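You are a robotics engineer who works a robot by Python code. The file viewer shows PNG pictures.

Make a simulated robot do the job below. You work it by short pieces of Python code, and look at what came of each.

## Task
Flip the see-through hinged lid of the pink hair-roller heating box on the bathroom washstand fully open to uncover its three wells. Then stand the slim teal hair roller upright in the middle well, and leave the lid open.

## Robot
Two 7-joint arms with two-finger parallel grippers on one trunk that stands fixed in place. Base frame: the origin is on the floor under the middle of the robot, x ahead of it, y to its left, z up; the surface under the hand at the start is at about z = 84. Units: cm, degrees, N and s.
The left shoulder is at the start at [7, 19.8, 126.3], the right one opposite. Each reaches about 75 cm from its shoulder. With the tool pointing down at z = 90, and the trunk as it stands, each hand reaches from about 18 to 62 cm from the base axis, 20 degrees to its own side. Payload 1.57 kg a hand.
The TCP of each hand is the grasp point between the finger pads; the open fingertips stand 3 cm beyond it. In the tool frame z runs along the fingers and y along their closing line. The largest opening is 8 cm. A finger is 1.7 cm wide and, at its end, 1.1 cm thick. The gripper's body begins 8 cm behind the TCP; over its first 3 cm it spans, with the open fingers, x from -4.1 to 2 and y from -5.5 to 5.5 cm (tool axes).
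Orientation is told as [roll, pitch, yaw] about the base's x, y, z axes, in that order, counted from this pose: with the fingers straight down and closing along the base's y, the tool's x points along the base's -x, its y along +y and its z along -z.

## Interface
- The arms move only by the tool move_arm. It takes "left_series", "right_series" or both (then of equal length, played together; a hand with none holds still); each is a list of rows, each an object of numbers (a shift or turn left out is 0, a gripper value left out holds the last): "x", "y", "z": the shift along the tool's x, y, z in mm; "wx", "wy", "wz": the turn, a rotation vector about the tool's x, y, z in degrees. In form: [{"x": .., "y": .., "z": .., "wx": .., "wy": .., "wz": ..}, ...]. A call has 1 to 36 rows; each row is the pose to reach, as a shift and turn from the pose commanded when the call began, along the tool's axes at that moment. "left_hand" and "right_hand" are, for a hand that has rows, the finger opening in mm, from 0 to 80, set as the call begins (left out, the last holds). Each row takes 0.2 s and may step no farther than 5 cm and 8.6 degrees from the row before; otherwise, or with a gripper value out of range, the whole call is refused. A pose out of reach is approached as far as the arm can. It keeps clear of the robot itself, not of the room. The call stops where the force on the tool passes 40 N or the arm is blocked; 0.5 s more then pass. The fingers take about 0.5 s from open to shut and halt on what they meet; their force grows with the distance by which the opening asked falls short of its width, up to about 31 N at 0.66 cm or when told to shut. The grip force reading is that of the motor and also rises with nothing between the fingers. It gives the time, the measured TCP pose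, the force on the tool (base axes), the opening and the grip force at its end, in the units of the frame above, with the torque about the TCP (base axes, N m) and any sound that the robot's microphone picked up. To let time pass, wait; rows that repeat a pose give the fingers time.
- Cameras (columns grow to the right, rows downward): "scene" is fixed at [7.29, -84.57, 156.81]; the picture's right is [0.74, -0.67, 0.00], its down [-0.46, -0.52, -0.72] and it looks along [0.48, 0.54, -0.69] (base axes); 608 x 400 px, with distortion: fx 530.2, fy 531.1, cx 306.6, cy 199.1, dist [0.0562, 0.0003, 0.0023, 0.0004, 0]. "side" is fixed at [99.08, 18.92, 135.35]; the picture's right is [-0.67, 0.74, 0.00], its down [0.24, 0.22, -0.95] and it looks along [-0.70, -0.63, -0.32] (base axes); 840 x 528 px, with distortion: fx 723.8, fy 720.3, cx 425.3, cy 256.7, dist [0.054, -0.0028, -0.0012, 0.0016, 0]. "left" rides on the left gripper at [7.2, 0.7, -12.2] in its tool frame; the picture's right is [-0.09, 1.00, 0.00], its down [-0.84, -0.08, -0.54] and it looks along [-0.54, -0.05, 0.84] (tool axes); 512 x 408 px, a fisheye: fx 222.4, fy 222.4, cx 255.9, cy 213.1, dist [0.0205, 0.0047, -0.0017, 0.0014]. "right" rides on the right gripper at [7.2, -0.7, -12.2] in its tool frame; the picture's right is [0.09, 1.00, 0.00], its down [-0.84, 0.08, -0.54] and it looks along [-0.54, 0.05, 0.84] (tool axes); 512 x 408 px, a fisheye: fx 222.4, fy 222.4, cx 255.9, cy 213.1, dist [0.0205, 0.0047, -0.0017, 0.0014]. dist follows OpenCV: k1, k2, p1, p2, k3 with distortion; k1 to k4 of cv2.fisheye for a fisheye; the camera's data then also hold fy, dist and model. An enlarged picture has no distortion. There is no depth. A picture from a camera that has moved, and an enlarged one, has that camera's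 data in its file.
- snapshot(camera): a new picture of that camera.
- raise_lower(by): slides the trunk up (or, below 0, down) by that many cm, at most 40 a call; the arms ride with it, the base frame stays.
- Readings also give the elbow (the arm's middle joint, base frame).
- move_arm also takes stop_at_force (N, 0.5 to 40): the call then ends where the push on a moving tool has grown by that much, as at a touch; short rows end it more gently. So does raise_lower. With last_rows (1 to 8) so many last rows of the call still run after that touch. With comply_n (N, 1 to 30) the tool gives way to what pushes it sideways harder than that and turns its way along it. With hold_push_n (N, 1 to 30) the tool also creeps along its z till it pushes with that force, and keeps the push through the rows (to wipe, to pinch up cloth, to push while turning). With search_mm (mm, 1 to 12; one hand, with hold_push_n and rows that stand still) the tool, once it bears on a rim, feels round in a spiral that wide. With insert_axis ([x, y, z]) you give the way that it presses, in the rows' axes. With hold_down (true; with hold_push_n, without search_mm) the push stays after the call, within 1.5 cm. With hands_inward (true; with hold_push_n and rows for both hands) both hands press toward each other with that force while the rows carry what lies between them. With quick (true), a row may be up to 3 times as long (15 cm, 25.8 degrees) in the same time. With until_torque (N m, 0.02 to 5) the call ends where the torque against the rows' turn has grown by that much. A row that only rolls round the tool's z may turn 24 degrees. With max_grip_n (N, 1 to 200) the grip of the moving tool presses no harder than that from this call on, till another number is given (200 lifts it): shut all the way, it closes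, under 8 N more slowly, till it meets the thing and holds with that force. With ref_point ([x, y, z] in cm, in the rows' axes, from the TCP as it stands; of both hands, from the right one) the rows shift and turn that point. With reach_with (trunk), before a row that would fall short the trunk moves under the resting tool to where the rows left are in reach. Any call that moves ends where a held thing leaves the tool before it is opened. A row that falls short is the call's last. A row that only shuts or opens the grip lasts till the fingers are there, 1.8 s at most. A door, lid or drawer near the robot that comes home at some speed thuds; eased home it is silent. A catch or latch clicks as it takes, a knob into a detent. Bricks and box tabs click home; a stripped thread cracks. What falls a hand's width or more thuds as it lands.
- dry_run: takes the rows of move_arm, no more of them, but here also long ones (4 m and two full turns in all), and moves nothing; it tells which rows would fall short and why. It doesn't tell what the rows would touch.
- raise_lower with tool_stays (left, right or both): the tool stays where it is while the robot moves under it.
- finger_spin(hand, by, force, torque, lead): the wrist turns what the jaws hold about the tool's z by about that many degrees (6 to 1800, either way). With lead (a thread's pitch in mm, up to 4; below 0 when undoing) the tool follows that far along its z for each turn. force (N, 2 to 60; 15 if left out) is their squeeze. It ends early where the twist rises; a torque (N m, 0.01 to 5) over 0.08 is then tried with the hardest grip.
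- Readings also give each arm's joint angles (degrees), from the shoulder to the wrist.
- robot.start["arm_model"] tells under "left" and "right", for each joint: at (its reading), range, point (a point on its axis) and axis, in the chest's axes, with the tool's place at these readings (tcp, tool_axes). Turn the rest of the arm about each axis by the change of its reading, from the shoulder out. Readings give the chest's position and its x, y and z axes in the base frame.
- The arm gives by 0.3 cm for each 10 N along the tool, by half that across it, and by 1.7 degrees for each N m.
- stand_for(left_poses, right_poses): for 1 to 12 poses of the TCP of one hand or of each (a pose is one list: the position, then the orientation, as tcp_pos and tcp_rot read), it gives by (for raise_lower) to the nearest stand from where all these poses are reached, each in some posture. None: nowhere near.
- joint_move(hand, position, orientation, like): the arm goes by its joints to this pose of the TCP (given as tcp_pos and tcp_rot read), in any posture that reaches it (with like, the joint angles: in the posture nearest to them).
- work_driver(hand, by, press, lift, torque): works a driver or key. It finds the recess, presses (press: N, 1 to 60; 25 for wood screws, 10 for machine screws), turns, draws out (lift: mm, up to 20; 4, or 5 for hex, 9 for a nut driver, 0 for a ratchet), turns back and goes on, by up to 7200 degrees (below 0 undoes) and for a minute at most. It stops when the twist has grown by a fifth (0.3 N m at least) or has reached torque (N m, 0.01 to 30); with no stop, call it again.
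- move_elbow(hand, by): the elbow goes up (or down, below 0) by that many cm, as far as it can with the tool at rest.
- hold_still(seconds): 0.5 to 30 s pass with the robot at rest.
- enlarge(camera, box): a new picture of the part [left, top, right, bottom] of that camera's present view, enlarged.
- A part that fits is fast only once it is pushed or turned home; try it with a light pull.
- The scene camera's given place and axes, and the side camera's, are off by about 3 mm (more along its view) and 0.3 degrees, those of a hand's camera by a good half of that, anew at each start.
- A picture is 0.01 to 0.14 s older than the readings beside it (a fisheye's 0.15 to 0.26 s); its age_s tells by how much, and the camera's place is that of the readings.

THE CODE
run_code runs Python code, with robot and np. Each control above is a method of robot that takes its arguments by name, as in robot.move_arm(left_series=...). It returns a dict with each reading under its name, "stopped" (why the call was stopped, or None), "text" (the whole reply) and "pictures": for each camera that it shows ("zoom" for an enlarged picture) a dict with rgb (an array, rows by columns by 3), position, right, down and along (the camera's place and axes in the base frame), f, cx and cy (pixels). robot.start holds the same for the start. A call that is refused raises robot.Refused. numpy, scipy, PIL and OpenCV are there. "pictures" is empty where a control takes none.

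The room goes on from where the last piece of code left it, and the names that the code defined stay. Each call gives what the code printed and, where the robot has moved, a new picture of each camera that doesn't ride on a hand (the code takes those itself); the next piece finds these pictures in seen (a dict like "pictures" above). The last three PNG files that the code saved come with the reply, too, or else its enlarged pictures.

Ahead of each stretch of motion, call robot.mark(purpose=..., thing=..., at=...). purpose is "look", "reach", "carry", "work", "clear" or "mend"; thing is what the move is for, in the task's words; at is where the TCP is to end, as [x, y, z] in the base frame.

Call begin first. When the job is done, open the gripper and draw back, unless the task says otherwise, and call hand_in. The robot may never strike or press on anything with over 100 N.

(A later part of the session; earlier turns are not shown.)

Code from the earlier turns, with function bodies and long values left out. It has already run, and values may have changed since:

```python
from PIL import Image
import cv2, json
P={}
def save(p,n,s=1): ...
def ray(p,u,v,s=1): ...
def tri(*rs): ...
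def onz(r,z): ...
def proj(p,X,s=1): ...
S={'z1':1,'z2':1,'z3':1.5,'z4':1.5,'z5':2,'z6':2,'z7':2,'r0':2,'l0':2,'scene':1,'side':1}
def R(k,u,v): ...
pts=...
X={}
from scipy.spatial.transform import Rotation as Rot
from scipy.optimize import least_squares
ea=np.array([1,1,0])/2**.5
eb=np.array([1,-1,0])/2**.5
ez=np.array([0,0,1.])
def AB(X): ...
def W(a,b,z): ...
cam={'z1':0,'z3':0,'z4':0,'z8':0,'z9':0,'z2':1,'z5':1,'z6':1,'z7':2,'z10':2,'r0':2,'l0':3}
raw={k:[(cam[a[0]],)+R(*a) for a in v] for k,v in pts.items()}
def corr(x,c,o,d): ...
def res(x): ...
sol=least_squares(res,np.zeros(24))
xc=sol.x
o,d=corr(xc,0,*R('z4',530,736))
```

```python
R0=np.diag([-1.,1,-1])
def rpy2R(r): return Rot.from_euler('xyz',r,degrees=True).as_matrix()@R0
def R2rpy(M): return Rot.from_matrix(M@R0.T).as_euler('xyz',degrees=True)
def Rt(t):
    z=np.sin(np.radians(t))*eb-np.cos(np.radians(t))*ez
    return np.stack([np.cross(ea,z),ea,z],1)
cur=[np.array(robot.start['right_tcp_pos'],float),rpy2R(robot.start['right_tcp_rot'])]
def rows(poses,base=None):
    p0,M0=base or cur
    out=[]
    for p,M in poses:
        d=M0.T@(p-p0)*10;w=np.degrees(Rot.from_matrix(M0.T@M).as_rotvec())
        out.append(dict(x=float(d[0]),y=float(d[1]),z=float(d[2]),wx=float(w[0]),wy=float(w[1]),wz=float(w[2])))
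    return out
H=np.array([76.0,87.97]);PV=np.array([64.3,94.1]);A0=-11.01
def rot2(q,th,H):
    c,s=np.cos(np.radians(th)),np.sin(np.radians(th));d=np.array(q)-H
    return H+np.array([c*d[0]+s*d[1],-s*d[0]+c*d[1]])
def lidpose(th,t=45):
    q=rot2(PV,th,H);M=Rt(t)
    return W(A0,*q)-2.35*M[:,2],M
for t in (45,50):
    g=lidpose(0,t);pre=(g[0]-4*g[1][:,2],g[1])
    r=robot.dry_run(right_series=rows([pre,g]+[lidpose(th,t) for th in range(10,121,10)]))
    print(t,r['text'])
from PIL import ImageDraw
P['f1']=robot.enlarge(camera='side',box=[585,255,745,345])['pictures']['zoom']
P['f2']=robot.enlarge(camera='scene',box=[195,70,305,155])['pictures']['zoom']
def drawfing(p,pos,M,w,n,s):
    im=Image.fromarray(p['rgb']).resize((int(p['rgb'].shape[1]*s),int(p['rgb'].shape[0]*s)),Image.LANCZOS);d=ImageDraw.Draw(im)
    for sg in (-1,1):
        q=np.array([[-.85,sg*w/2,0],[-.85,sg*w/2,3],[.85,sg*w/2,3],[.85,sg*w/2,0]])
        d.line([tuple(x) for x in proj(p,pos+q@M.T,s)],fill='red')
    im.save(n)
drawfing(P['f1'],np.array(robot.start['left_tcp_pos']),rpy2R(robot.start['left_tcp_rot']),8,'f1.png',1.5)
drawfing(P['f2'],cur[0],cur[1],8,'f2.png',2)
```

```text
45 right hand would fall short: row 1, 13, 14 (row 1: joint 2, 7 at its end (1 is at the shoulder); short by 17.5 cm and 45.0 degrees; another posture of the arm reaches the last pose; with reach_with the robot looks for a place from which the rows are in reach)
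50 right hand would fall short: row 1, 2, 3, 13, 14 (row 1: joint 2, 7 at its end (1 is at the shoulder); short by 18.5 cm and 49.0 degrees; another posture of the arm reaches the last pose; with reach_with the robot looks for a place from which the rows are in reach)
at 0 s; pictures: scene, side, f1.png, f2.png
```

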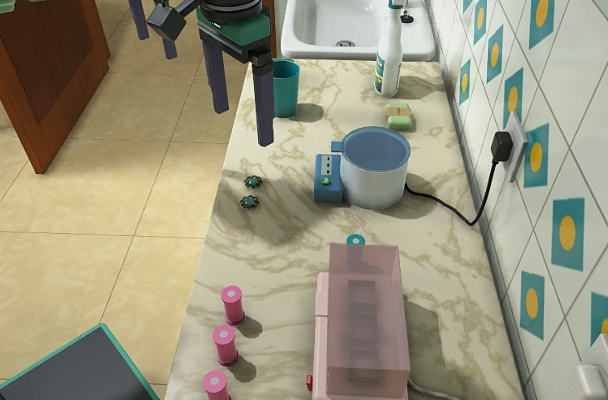

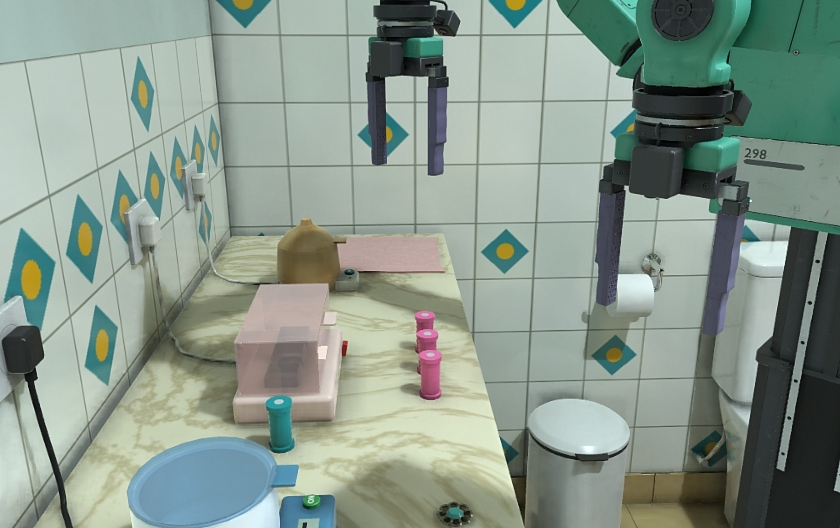

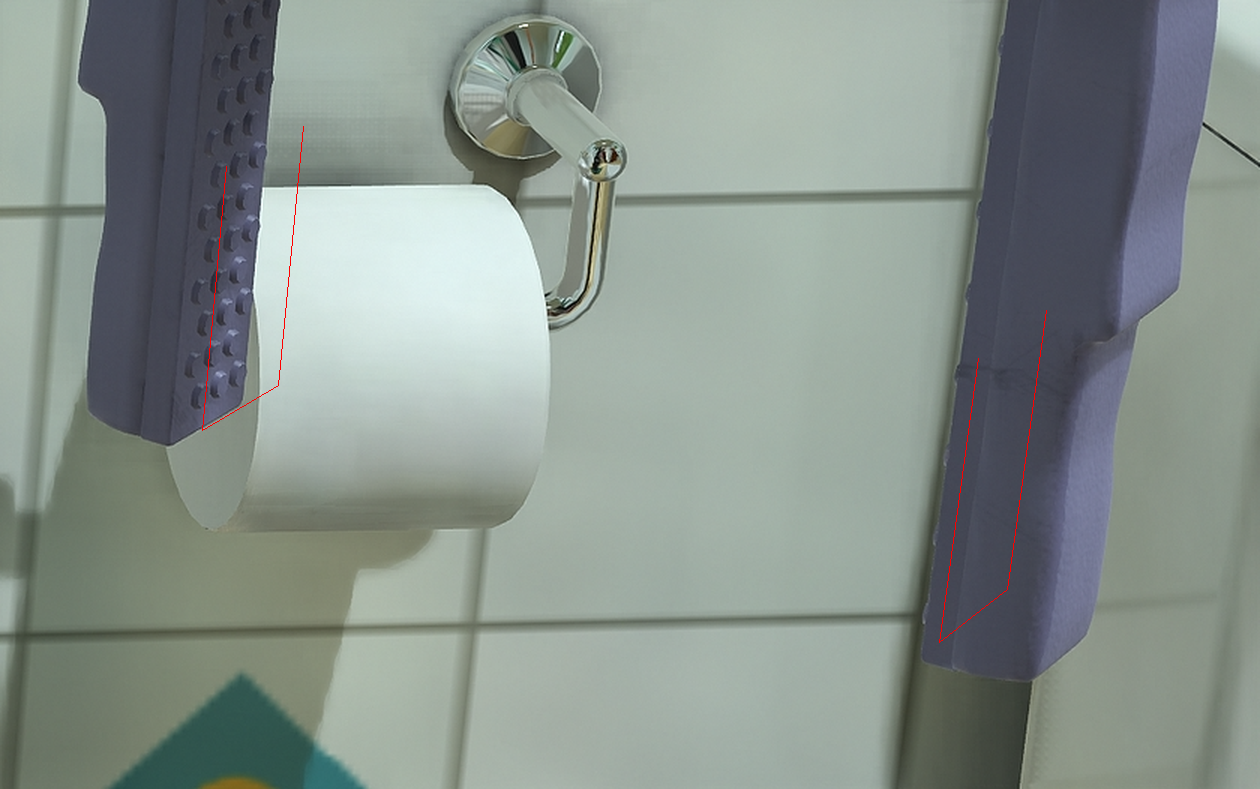

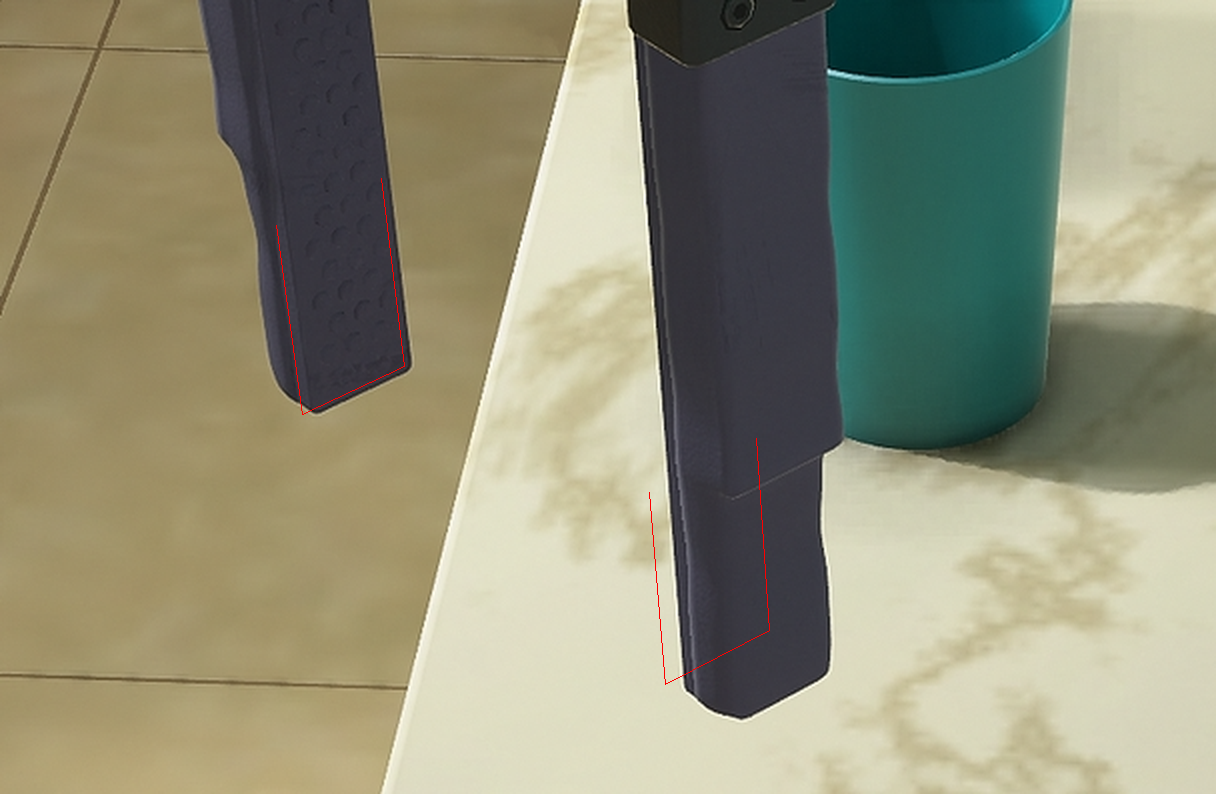

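```python
am=robot.start['arm_model']['right']
chest=np.array(robot.start['chest position']);CA=np.array(robot.start['chest axes']).T
q0=np.array(am['at']);lim=np.array(am['range'])
def fk(q,dz=0):
    T=np.eye(4);ps=[]
    for i in range(7):
        ax=np.array(am['axis'][i]);pt=np.array(am['point'][i])
        ps.append((T@np.r_[pt,1])[:3])
        Ri=Rot.from_rotvec(ax/np.linalg.norm(ax)*np.radians(q[i]-q0[i])).as_matrix()
        Ti=np.eye(4);Ti[:3,:3]=Ri;Ti[:3,3]=pt-Ri@pt;T=T@Ti
    c=chest+[0,0,dz]
    return c+CA@(T@np.r_[am['tcp'],1])[:3],CA@T[:3,:3]@np.array(am['tool_axes']).T,np.array([c+CA@p for p in ps])
print(fk(q0)[:2])
def ik(p,M,qs,dz=0,w=0.003):
    def f(q):
        a,b,_=fk(q,dz);return np.r_[a-p,np.degrees(Rot.from_matrix(b@M.T).as_rotvec())*.3,w*(q-qs)]
    s=least_squares(f,np.clip(qs,lim[:,0]+1.1,lim[:,1]-1.1),bounds=(lim[:,0]+1,lim[:,1]-1),max_nfev=40)
    return s.x,np.linalg.norm(s.fun[:6])
FL=np.diag([-1.,-1,1])
def interp(A,B,n):
    rv=Rot.from_matrix(A[1].T@B[1]).as_rotvec()
    return [(A[0]+(B[0]-A[0])*s,A[1]@Rot.from_rotvec(rv*s).as_matrix()) for s in np.arange(1,n+1)/n]
for flip in (True,False):
  for t in (45,):
    F=FL if flip else np.eye(3)
    lp=lambda th:(lidpose(th,t)[0],lidpose(th,t)[1]@F)
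    g=lp(0);pre=(g[0]-4*g[1][:,2],g[1])
    path=interp(cur,pre,8)+[g]+[lp(th) for th in range(20,121,20)]
    print(flip,t,robot.dry_run(right_series=rows(path))['text'])
    q=q0.copy()
    for p,M in path:
        q,e=ik(p,M,q);print(q.round(0),round(e,2),AB(fk(q)[2][3]))
```

```text
(array([ 37.02, -39.08, 120.75]), array([[-1.,  0.,  0.],
       [ 0.,  1., -0.],
       [-0., -0., -1.]]))
True 45 right hand would fall short: row 13, 14, 15 (row 13: joint 2 at its end (1 is at the shoulder); short by 4.0 cm and 0.0 degrees; another posture of the arm reaches the last pose; with reach_with the robot looks for a place from which the rows are in reach)
[  2. 131. -12.  94. -56.  82. 160.] 0.0 [-21.18  34.06 142.39]
[  1. 131. -13.  98. -64.  77. 149.] 0.0 [-21.14  34.37 142.12]
[  1. 130. -15. 104. -74.  72. 140.] 0.0 [-21.27  34.51 141.87]
[  1. 130. -19. 109. -84.  65. 132.] 0.0 [-21.41  34.57 141.71]
[  0. 130. -23. 115. -95.  57. 126.] 0.0 [-21.35  34.67 141.65]
[  -2.  130.  -28.  119. -110.   48.  123.] 0.0 [-21.13  35.07 141.41]
[  -3.  128.  -33.  121. -129.   42.  122.] 0.0 [-21.39  35.77 140.42]
[  -4.  124.  -39.  122. -150.   38.  121.] 0.0 [-22.31  36.42 138.69]
[  -9.  116.  -34.  112. -151.   37.  116.] 0.0 [-22.84  38.08 135.19]
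[ -12.  124.  -32.  107. -139.   29.  110.] 0.0 [-20.91  37.77 138.13]
[ -22.  132.  -28.   97. -125.   18.  105.] 0.0 [-17.12  38.56 139.88]
[-23. 123. -25.  82. -97.  17.  67.] 0.01 [-19.39  39.35 136.87]
[-36. 113.  -7.  65. -83.  20.  43.] 0.01 [-20.04  40.86 132.19]
[-65. 116.   7.  48. -47.  15.  15.] 0.02 [-16.89  42.8  128.52]
[-65. 121.  -4.  64.  48.  -6. -69.] 3.31 [-15.18  43.22 129.2 ]
False 45 right hand would fall short: row 3, 4, 5, 6, 7, 8, 15 (row 3: joint 2, 7 at its end (1 is at the shoulder); short by 2.0 cm and 6.0 degrees; another posture of the arm reaches the last pose; with reach_with the robot looks for a place from which the rows are in reach)
[  7. 142. -27. 100. -40.  67. 171.] 0.0 [-20.71  30.75 145.23]
[  8. 146. -36. 107. -37.  53. 171.] 0.29 [-20.31  29.44 146.21]
[  9. 146. -43. 111. -36.  41. 171.] 1.01 [-20.83  29.25 146.01]
[  8. 146. -50. 116. -35.  26. 171.] 1.43 [-20.8   29.55 145.87]
[  3. 146. -55. 120. -31.  10. 171.] 1.38 [-19.92  30.6  145.78]
[ -4. 146. -56. 131.  -1. -13. 148.] 0.01 [-18.22  32.34 145.54]
[ -5. 136. -58. 130.  -5. -26. 152.] 0.0 [-20.48  34.44 142.53]
[ -7. 126. -60. 127.  -8. -38. 155.] 0.0 [-22.33  36.29 138.85]
[-12. 117. -54. 117.  -6. -37. 151.] 0.0 [-23.03  37.9  135.27]
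[-10. 124. -52. 115.  -1. -30. 150.] 0.0 [-21.9   37.28 137.86]
[-14. 127. -47. 108.   5. -22. 147.] 0.0 [-20.48  37.65 138.71]
[-24. 127. -39.  97.  11. -15. 146.] 0.0 [-18.76  39.12 137.85]
[-38. 125. -28.  82.  15.  -7. 145.] 0.0 [-16.86  41.17 135.23]
[-60. 124. -14.  63.  21.   0. 143.] 0.0 [-14.83  43.06 130.78]
[-65. 121.  -4.  64.  49.  -6. 110.] 3.31 [-15.17  43.22 129.2 ]
at 0 s; pictures: scene, side
```

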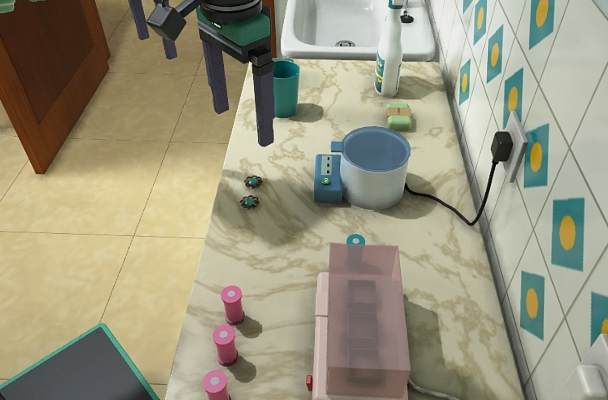

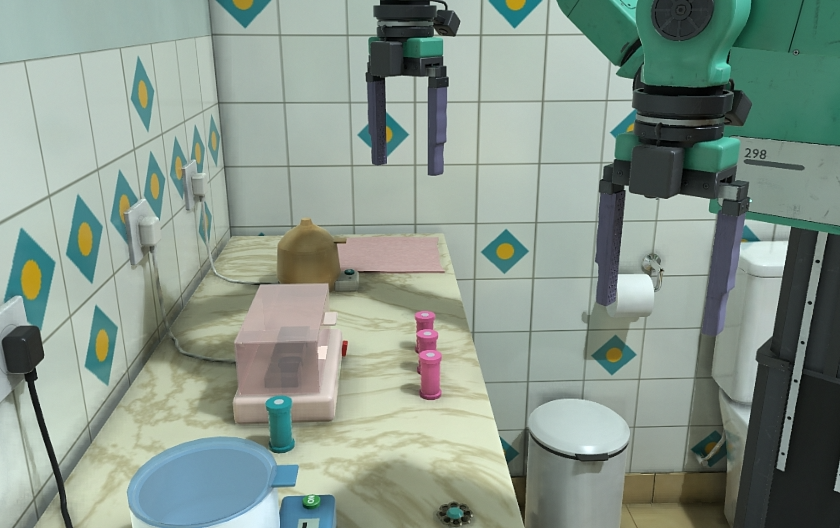

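```python
def rollerpose(a,b,z,t,F):
    M=Rt(t);return W(a,b,z)-1.5*M[:,2],M@F
for flip in (True,False):
 for dz in (0,8,12):
  for t in (45,52):
    F=FL if flip else np.eye(3)
    lp=lambda th:(lidpose(th,t)[0],lidpose(th,t)[1]@F)
    g=lp(0);pre=(g[0]-4*g[1][:,2],g[1])
    path=interp(cur,pre,4)+[g]+[lp(th) for th in (20,40,60,80,90,100,105,110,115,120)]
    path=[(p+dz*ez,M) for p,M in path]
    print(flip,dz,t,robot.dry_run(right_series=rows(path))['text'][:170])
```

```text
True 0 45 right hand would fall short: row 9, 10, 11, 12, 13, 14, 15 (row 9: joint 2 at its end (1 is at the shoulder); short by 4.2 cm and 0.0 degrees; another posture of the arm 
True 0 52 every row is in reach
True 8 45 every row is in reach
True 8 52 every row is in reach
True 12 45 every row is in reach
True 12 52 every row is in reach
False 0 45 right hand would fall short: row 2, 3, 4, 13, 14, 15 (row 2: joint 2, 7 at its end (1 is at the shoulder); short by 5.1 cm and 14.0 degrees; another posture of the arm re
False 0 52 right hand would fall short: row 2, 3, 4, 5, 6, 13, 14, 15 (row 2: joint 2, 7 at its end (1 is at the shoulder); short by 6.2 cm and 17.0 degrees; another posture of the 
False 8 45 right hand would fall short: row 2, 3, 4, 5, 6, 7, 8 (row 2: joint 2, 7 at its end (1 is at the shoulder); short by 5.9 cm and 15.0 degrees; another posture of the arm re
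False 8 52 right hand would fall short: row 2, 3, 4, 5, 6, 7, 8 (row 2: joint 2, 7 at its end (1 is at the shoulder); short by 6.2 cm and 17.0 degrees; another posture of the arm re
False 12 45 right hand would fall short: row 2, 3, 4, 5, 6, 7, 8 (row 2: joint 2, 7 at its end (1 is at the shoulder); short by 5.6 cm and 15.0 degrees; another posture of the arm re
False 12 52 right hand would fall short: row 2, 3, 4, 5, 6, 7, 8, 9 (row 2: joint 2, 7 at its end (1 is at the shoulder); short by 6.1 cm and 16.0 degrees; another posture of the arm
at 0 s; pictures: scene, side
```

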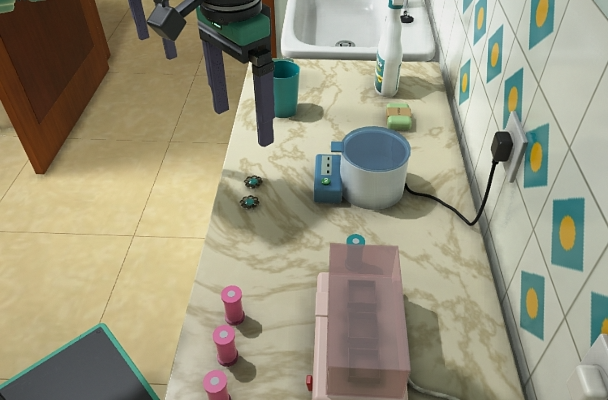

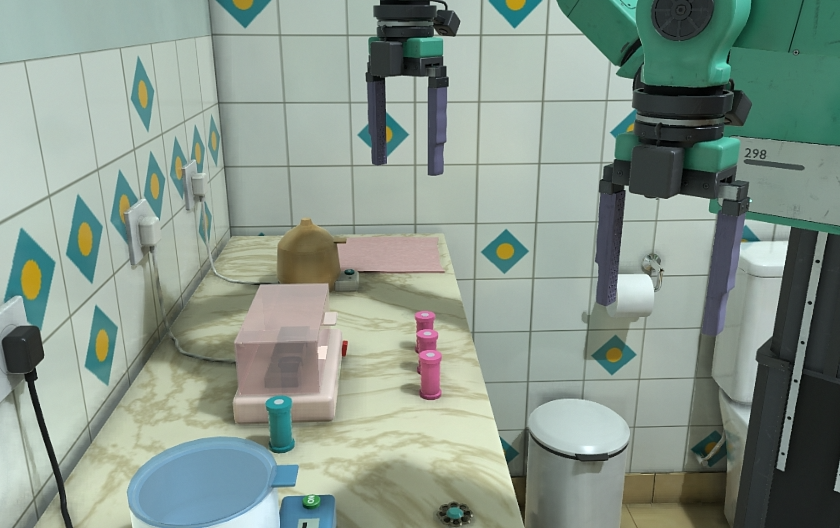

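```python
def Rf(t): return Rt(t)@FL
def lidpose(th,t=45):
    q=rot2(PV,th,H);M=Rf(t)
    return W(A0,*q)-2.35*M[:,2],M
def show(r):
    print('t',r['time'],'stop',r['stopped'],'tcp',AB(np.array(r['right_tcp_pos'])),'cmd',AB(cur[0]),'rot',r['right_tcp_rot'],'F(a,b,z)',AB(np.array(r['right_force'])),'w',r['right_gripper_width'],'gf',r['right_gripper_force'],'q',r['right_joint angles'])
    for l in r['text'].split('\n'):
        if not l.startswith(('left_','right_','chest','trunk','time')): print('  >',l)
def go(poses,**kw):
    global cur
    r=robot.move_arm(right_series=rows(poses),**kw)
    cur=list(poses[-1]) if not r['stopped'] else [np.array(r['right_tcp_pos'],float),rpy2R(r['right_tcp_rot'])]
    show(r);return r
g=lidpose(0);pre=(g[0]-3.5*g[1][:,2],g[1])
chk=interp(cur,(pre[0]+10*ez,pre[1]),4)+[(p+10*ez,M) for p,M in [g]+[lidpose(th) for th in (30,60,90,110)]+[(W(-11,76,105),Rf(45)),rollerpose(4.65,66,96,35,FL),rollerpose(4.65,70,88.6,35,FL),rollerpose(4.65,70,97,35,FL),rollerpose(-11,70.8,97,35,FL),rollerpose(-11,70.8,92,35,FL)]]
txt=robot.dry_run(right_series=rows(chk))['text'];print(txt)
if txt.startswith('every'):
    robot.mark(purpose='reach',thing='tab of the see-through lid',at=[float(v) for v in g[0]])
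    r=robot.raise_lower(by=-10)
    cur=[np.array(r['right_tcp_pos'],float),rpy2R(r['right_tcp_rot'])];show(r)
    r=go(interp(cur,pre,18),right_hand=56)
    P['r1']=robot.snapshot(camera='right')['pictures']['right']
    P['r1z']=robot.enlarge(camera='right',box=[166,110,346,250])['pictures']['zoom']
    P['s1']=robot.enlarge(camera='side',box=[270,255,410,345])['pictures']['zoom']
    save(P['r1'],'r1.png',2);save(P['r1z'],'r1z.png',2);save(P['s1'],'s1.png',1.5)
```

```text
every row is in reach
t 1.8 stop None tcp [ -1.39  54.15 110.69] cmd [ -1.39  54.15 110.69] rot [0.1, 0.0, -0.1] F(a,b,z) [-0.57 -0.57 -0.2 ] w 8.01 gf 0.0 q [5.2, 131.8, -13.1, 91.3, -48.3, 84.5, 172.3]
t 6.5 stop None tcp [-11.    59.95  98.28] cmd [-11.01  60.16  98.24] rot [0.1, 44.7, 135.3] F(a,b,z) [-0.71 -0.42  0.7 ] w 5.6 gf 0.0 q [23.6, 135.5, -49.3, 124.2, -118.0, 33.4, 84.6]
  > right joints allow a turn about the tool's z of: [110.0, -270.0]
at 6 s; pictures: scene, side, r1.png, r1z.png, s1.png
```

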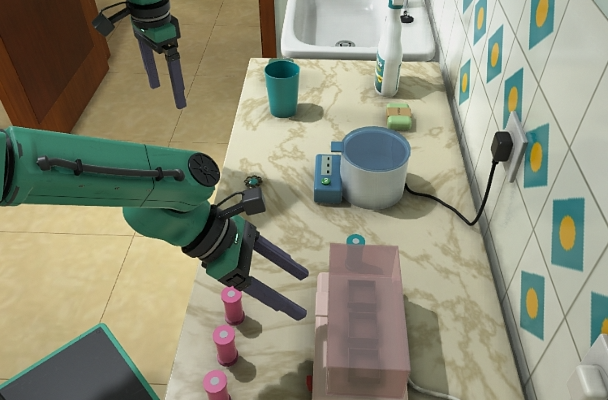

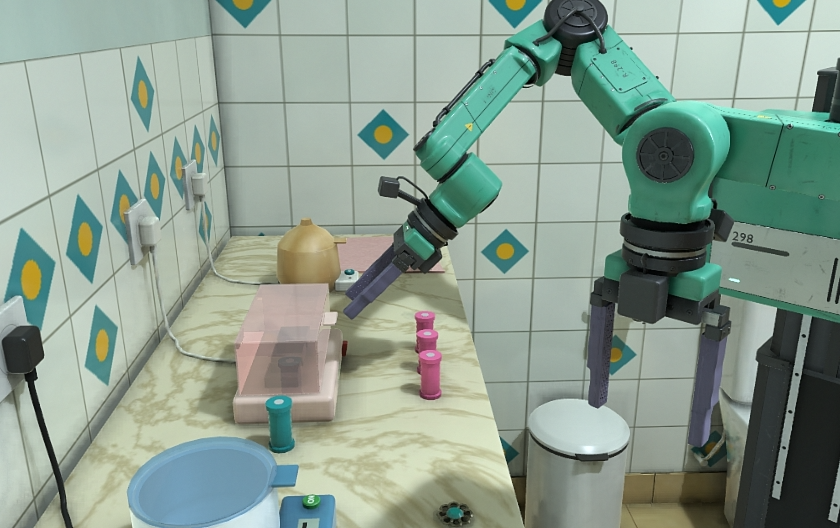

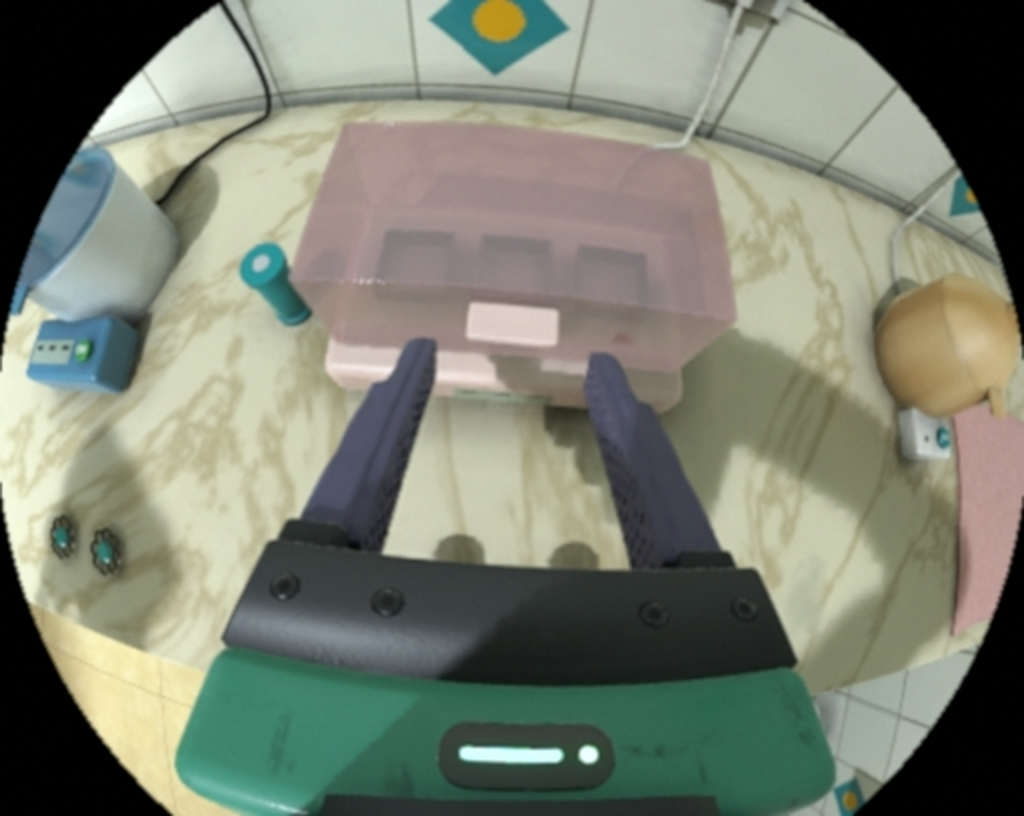

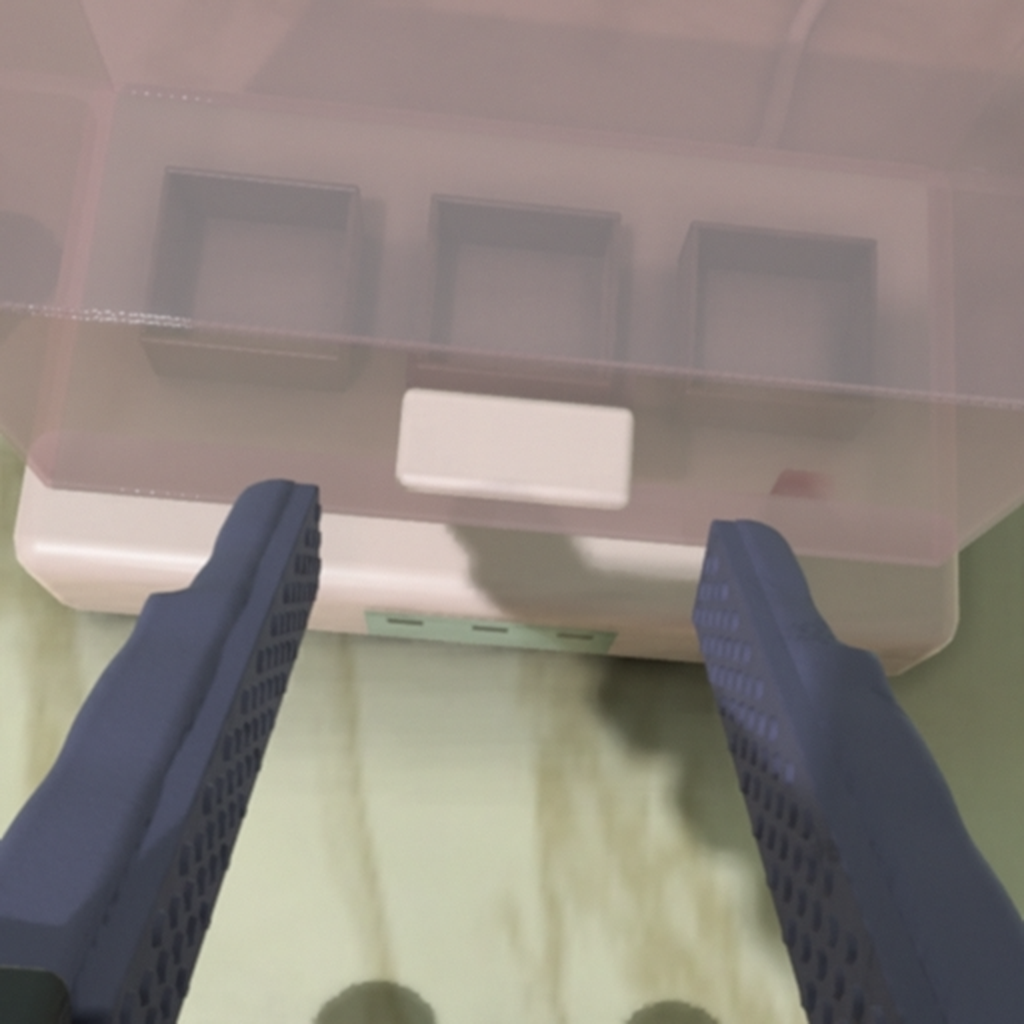

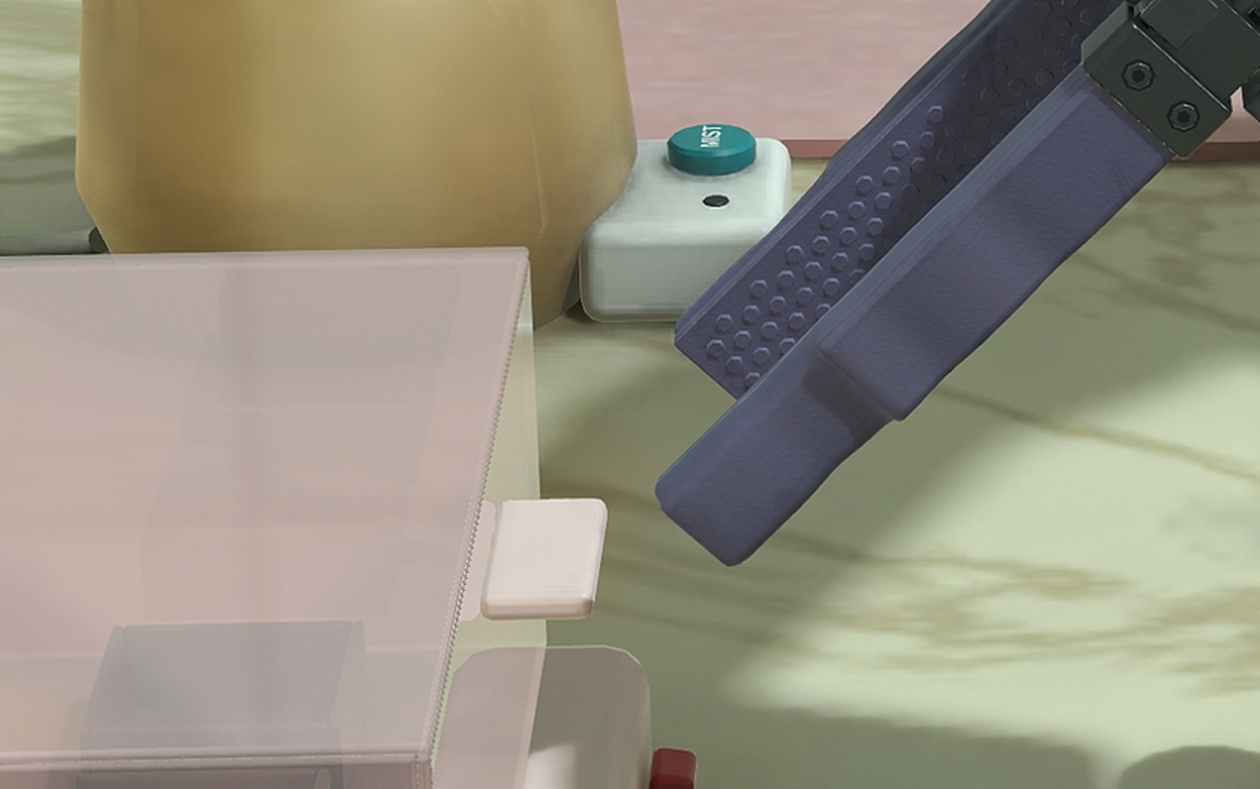

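```python
S.update(r1=2,r1z=2,s1=1.5)
def CP(p,c):
    q=dict(p);Rr=Rot.from_rotvec(np.radians(xc[6*c+3:6*c+6]))
    q['position']=np.array(p['position'])+xc[6*c:6*c+3]
    for k in('right','down','along'): q[k]=Rr.apply(p[k])
    return q
def ona(r,a):
    o,d=r;return AB(o+d*(a-o@ea)/(d@ea))
s1=CP(P['s1'],0)
pm=np.array(r['right_tcp_pos']);Mm=rpy2R(r['right_tcp_rot'])
print('far finger top corner model',AB(pm+Mm@[.85,2.8,3]),'seen',ona(ray(s1,673,341,1.5),-13.8))
print('tri',[ (AB(x),e) for x,e in [tri(ray(s1,673,341,1.5),R('r1z',713,520))]])
print('near finger low outer corner model',AB(pm+Mm@[-.85,-3.9,3]),'seen',ona(ray(s1,733,571,1.5),-7.1))
for n,u,v in [('in near',(481,603),(404,388)),('in far',(499,500),(635,408)),('out near',(596,602),(394,478)),('out far',(608,498),(631,498))]:
    x,e=tri(ray(s1,*u,1.5),R('r1z',*v));print(n,AB(x),e)
print('near finger',AB(onz(R('r1z',320,485),96.75)),'far',AB(onz(R('r1z',713,520),96.75)))
print('roller',AB(onz(R('r1',262,263),90.1)))
for uv in [(431,195),(621,211),(420,366),(617,385)]: print('well',AB(onz(R('r1z',*uv),89.45)))
```

```text
far finger top corner model [-13.79  62.67  96.75] seen [-13.8   62.7   96.77]
tri [(array([-13.84,  62.82,  96.81]), array([0.13, 0.13]))]
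near finger low outer corner model [-7.1  61.44 95.54] seen [-7.1  61.49 95.57]
in near [-8.98 65.71 94.36] [0.15 0.15]
in far [-12.96  65.71  94.43] [0.15 0.15]
out near [-8.96 63.97 94.37] [0.23 0.23]
out far [-12.96  63.99  94.44] [0.2 0.2]
near finger [-8.11 62.97 96.75] far [-13.88  62.98  96.75]
roller [ 4.74 70.4  90.1 ]
well [-8.8  73.32 89.45]
well [-13.19  73.42  89.45]
well [-8.93 69.03 89.45]
well [-13.31  69.03  89.45]
at 6 s; pictures: none, as the robot has not moved
```

```python
cur=[pm,Mm]
r=go(interp(cur,g,4))
P['s2']=robot.enlarge(camera='side',box=[270,265,410,355])['pictures']['zoom']
save(P['s2'],'s2.png',1.5)
err=np.array(r['right_tcp_pos'])-g[0];print(AB(err))
if np.linalg.norm(err)<0.25 and np.linalg.norm(r['right_force'])<2:
    r=go([g]*3,right_hand=0,max_grip_n=5)
    P['r2z']=robot.enlarge(camera='right',box=[196,120,316,230])['pictures']['zoom'];save(P['r2z'],'r2z.png',1.5)
```

```text
t 7.8 stop None tcp [-10.91  62.66  95.75] cmd [-11.01  62.64  95.76] rot [0.1, 45.2, 134.8] F(a,b,z) [0.28 0.42 0.5 ] w 5.6 gf 0.0 q [20.9, 126.6, -48.5, 117.5, -123.7, 35.3, 86.2]
  > right joints allow a turn about the tool's z of: [100.0, -300.0]
[ 0.1   0.02 -0.01]
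t 9.7 stop None tcp [-10.91  62.66  95.7 ] cmd [-11.01  62.64  95.76] rot [0.1, 45.0, 134.8] F(a,b,z) [ 0.35 -0.35  0.2 ] w 4.0 gf 6.1 q [20.8, 126.8, -48.5, 117.2, -123.1, 35.0, 85.6]
  > right joints allow a turn about the tool's z of: [100.0, -300.0]
at 10 s; pictures: scene, side, s2.png, r2z.png
```

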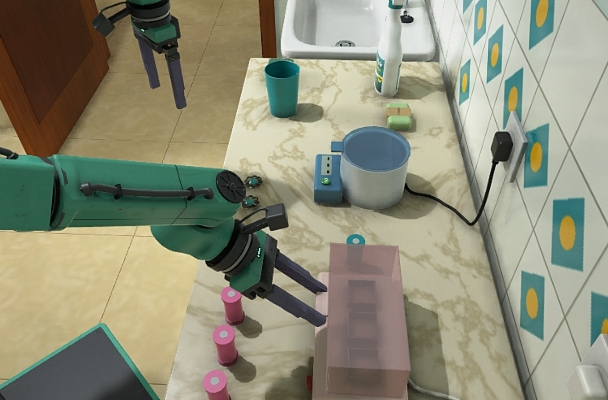

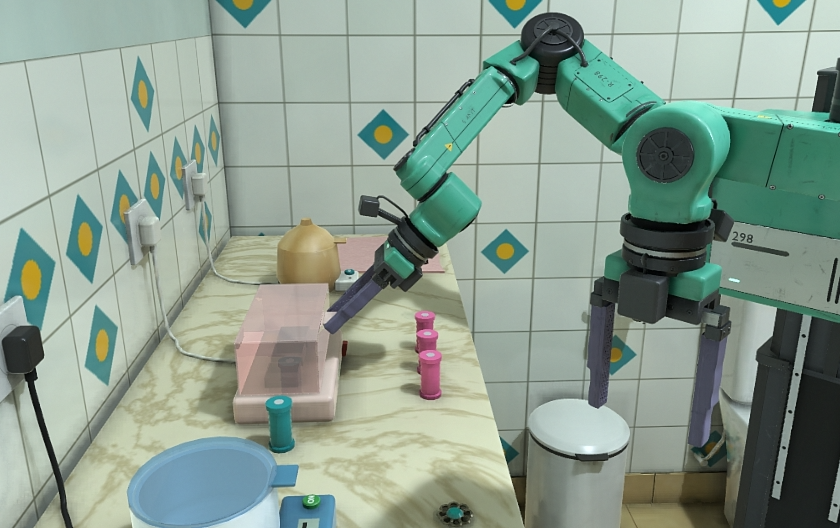

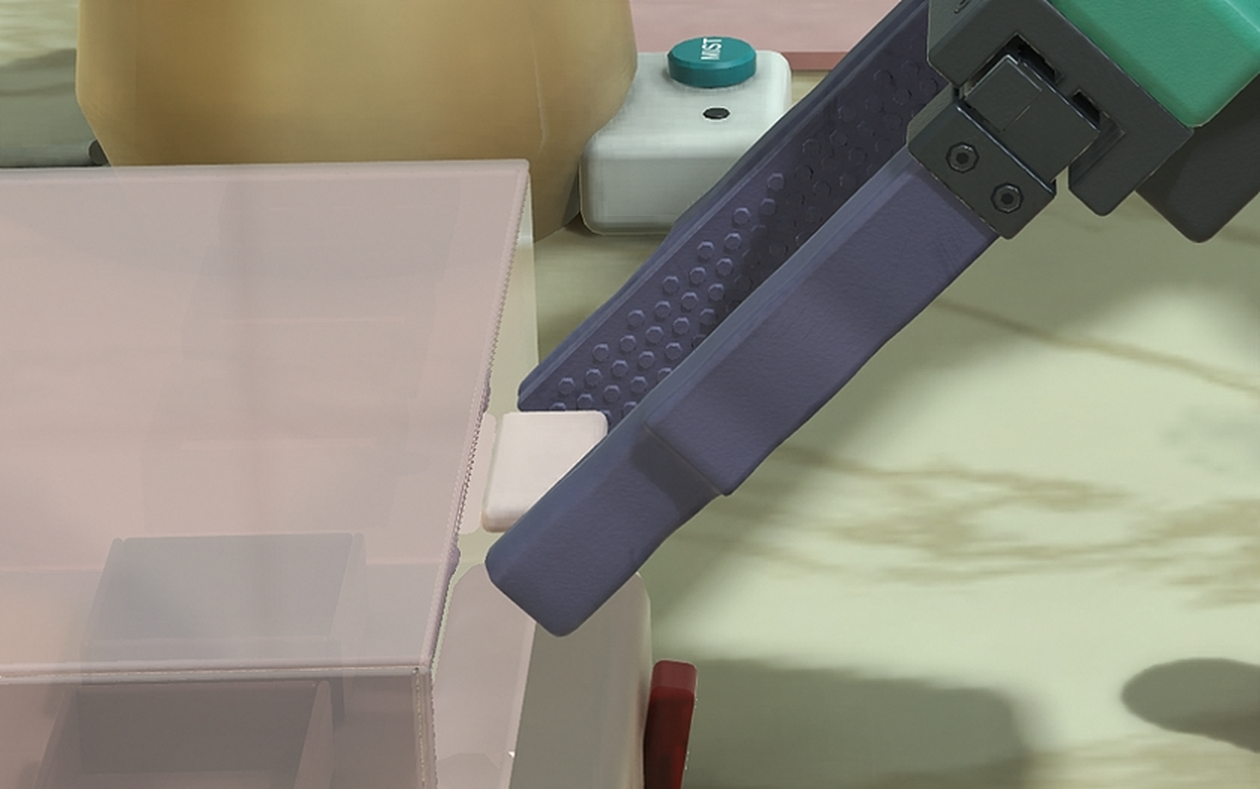

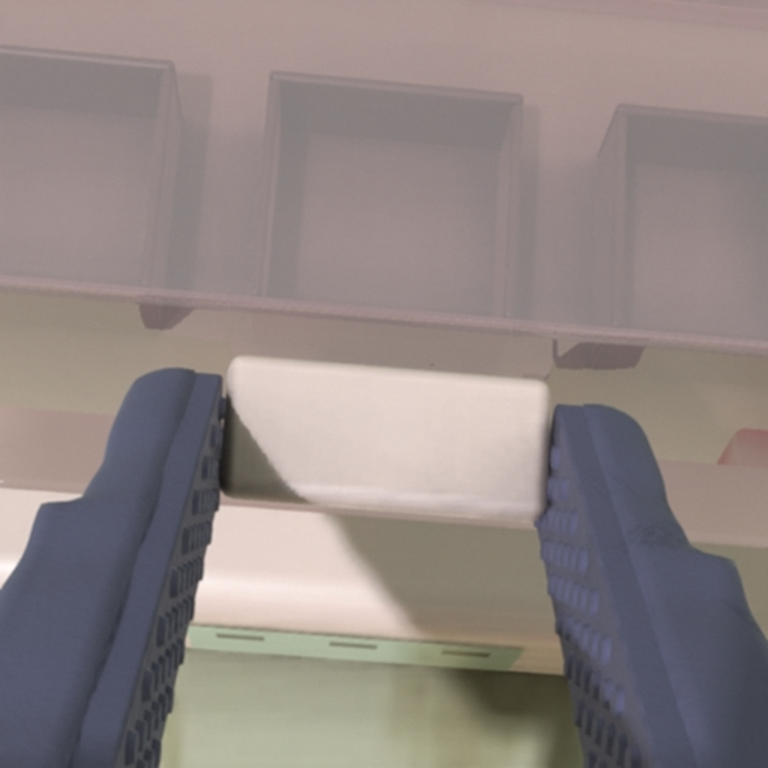

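```python
robot.mark(purpose='work',thing='see-through hinged lid',at=[float(v) for v in lidpose(105)[0]])
r=go([lidpose(th) for th in np.arange(2.5,35.1,2.5)],stop_at_force=6)
P['s3']=robot.enlarge(camera='side',box=[190,225,380,430])['pictures']['zoom'];save(P['s3'],'s3.png',2)
P['r3z']=robot.enlarge(camera='right',box=[196,120,316,230])['pictures']['zoom'];save(P['r3z'],'r3z.png',1.5)
```

```text
t 13.4 stop None tcp [-10.99  68.18 101.48] cmd [-11.01  68.27 101.36] rot [0.2, 45.1, 135.0] F(a,b,z) [ 0.28 -0.99  0.9 ] w 4.0 gf 6.1 q [16.8, 127.6, -41.8, 102.0, -98.3, 32.4, 59.8]
  > right joints allow a turn about the tool's z of: [120.0, -230.0]
at 13 s; pictures: scene, side, s3.png, r3z.png
```

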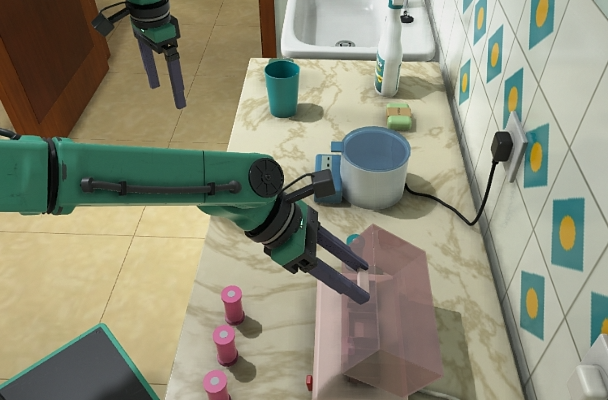

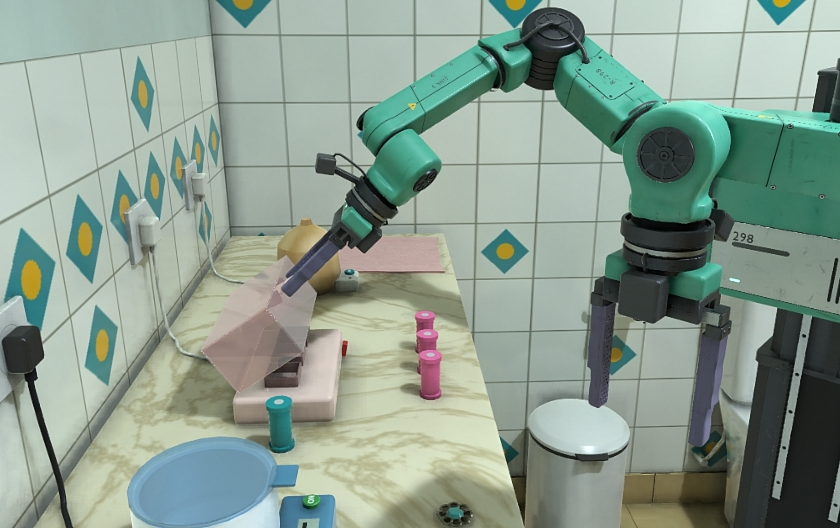

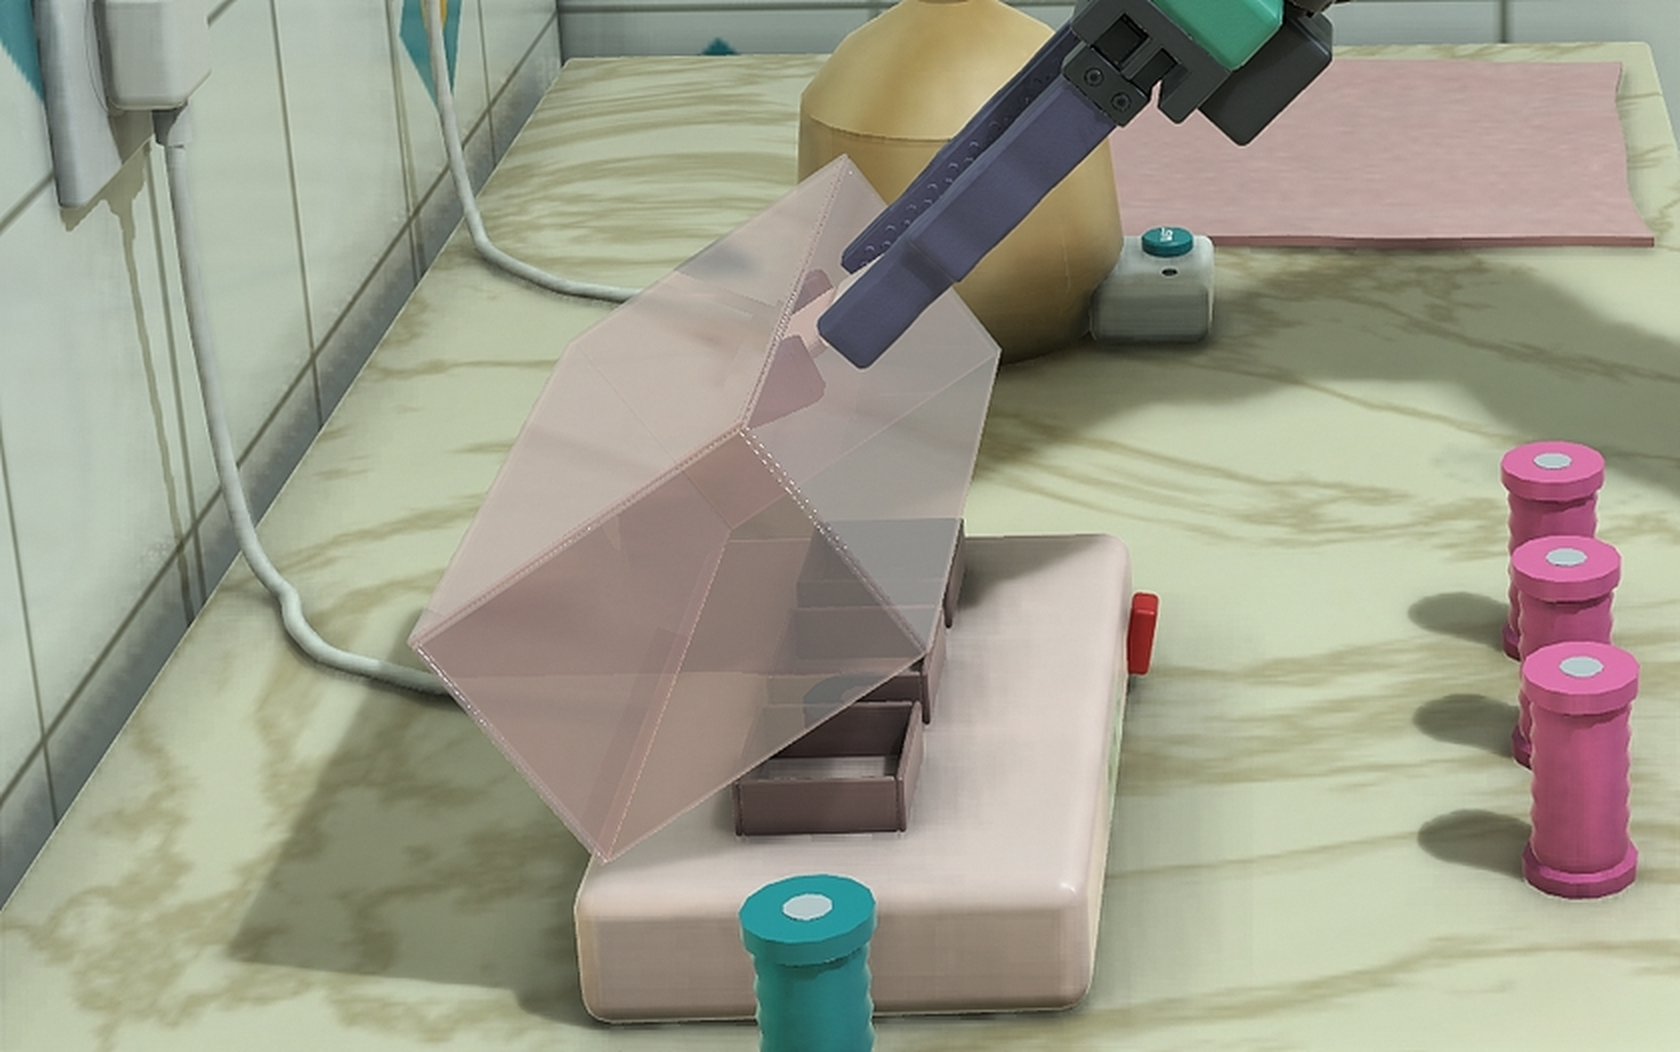

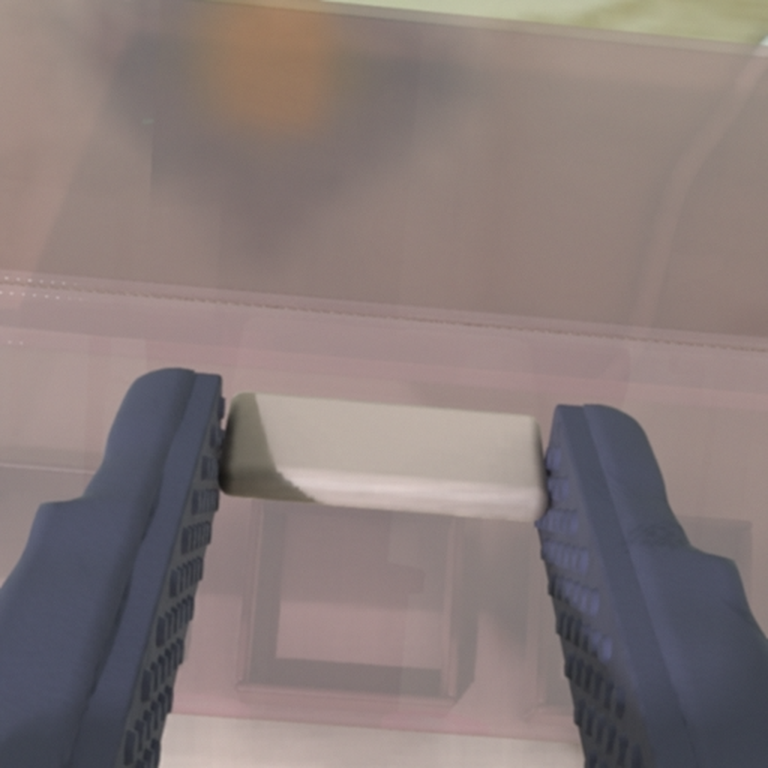

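```python
C0=np.array([ona(ray(CP(P['z3'],0),826,587,1.5),-.9),ona(ray(CP(P['z3'],0),89,600,1.5),-.9),ona(ray(CP(P['z4'],0),812,289,1.5),-.9),ona(ray(CP(P['z4'],0),210,305,1.5),-.9)])[:,1:]
def fitlid(p,uvs,s):
    C=np.array([ona(ray(CP(p,0),u,v,s),-.9) for u,v in uvs])[:,1:]
    f=lambda x:np.concatenate([rot2(c0,x[0],x[1:])-c for c0,c in zip(C0,C)])
    so=least_squares(f,[60,76,88]);print(C,so.x,so.fun);return so.x
fitlid(P['s3'],[(744,421),(408,643),(929,657),(601,864)],2)
```

```text
[[ 71.66 100.34]
 [ 80.26  94.59]
 [ 67.53  93.89]
 [ 76.06  88.31]] [33.49 76.46 87.95] [-0.02 -0.05  0.03  0.03 -0.05  0.08  0.04 -0.06]
at 13 s; pictures: none, as the robot has not moved
```

```python
H=np.array([76.45,87.92]);PV=np.array([64.32,94.05])
r=go([lidpose(th) for th in np.linspace(36.5,87,22)],stop_at_force=6)
P['s4']=robot.enlarge(camera='side',box=[130,245,360,440])['pictures']['zoom'];save(P['s4'],'s4.png',2)
P['r4z']=robot.enlarge(camera='right',box=[196,120,316,230])['pictures']['zoom'];save(P['r4z'],'r4z.png',1.5)
```

```text
t 19.0 stop None tcp [-11.02  80.36 102.05] cmd [-11.01  80.28 102.02] rot [0.0, 45.1, 134.7] F(a,b,z) [-1.77  0.07  0.1 ] w 4.0 gf 6.5 q [-18.4, 107.3, -0.4, 62.3, -87.0, 39.2, 29.6]
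  > right joints allow a turn about the tool's z of: [140.0, -200.0]
at 19 s; pictures: scene, side, s4.png, r4z.png
```

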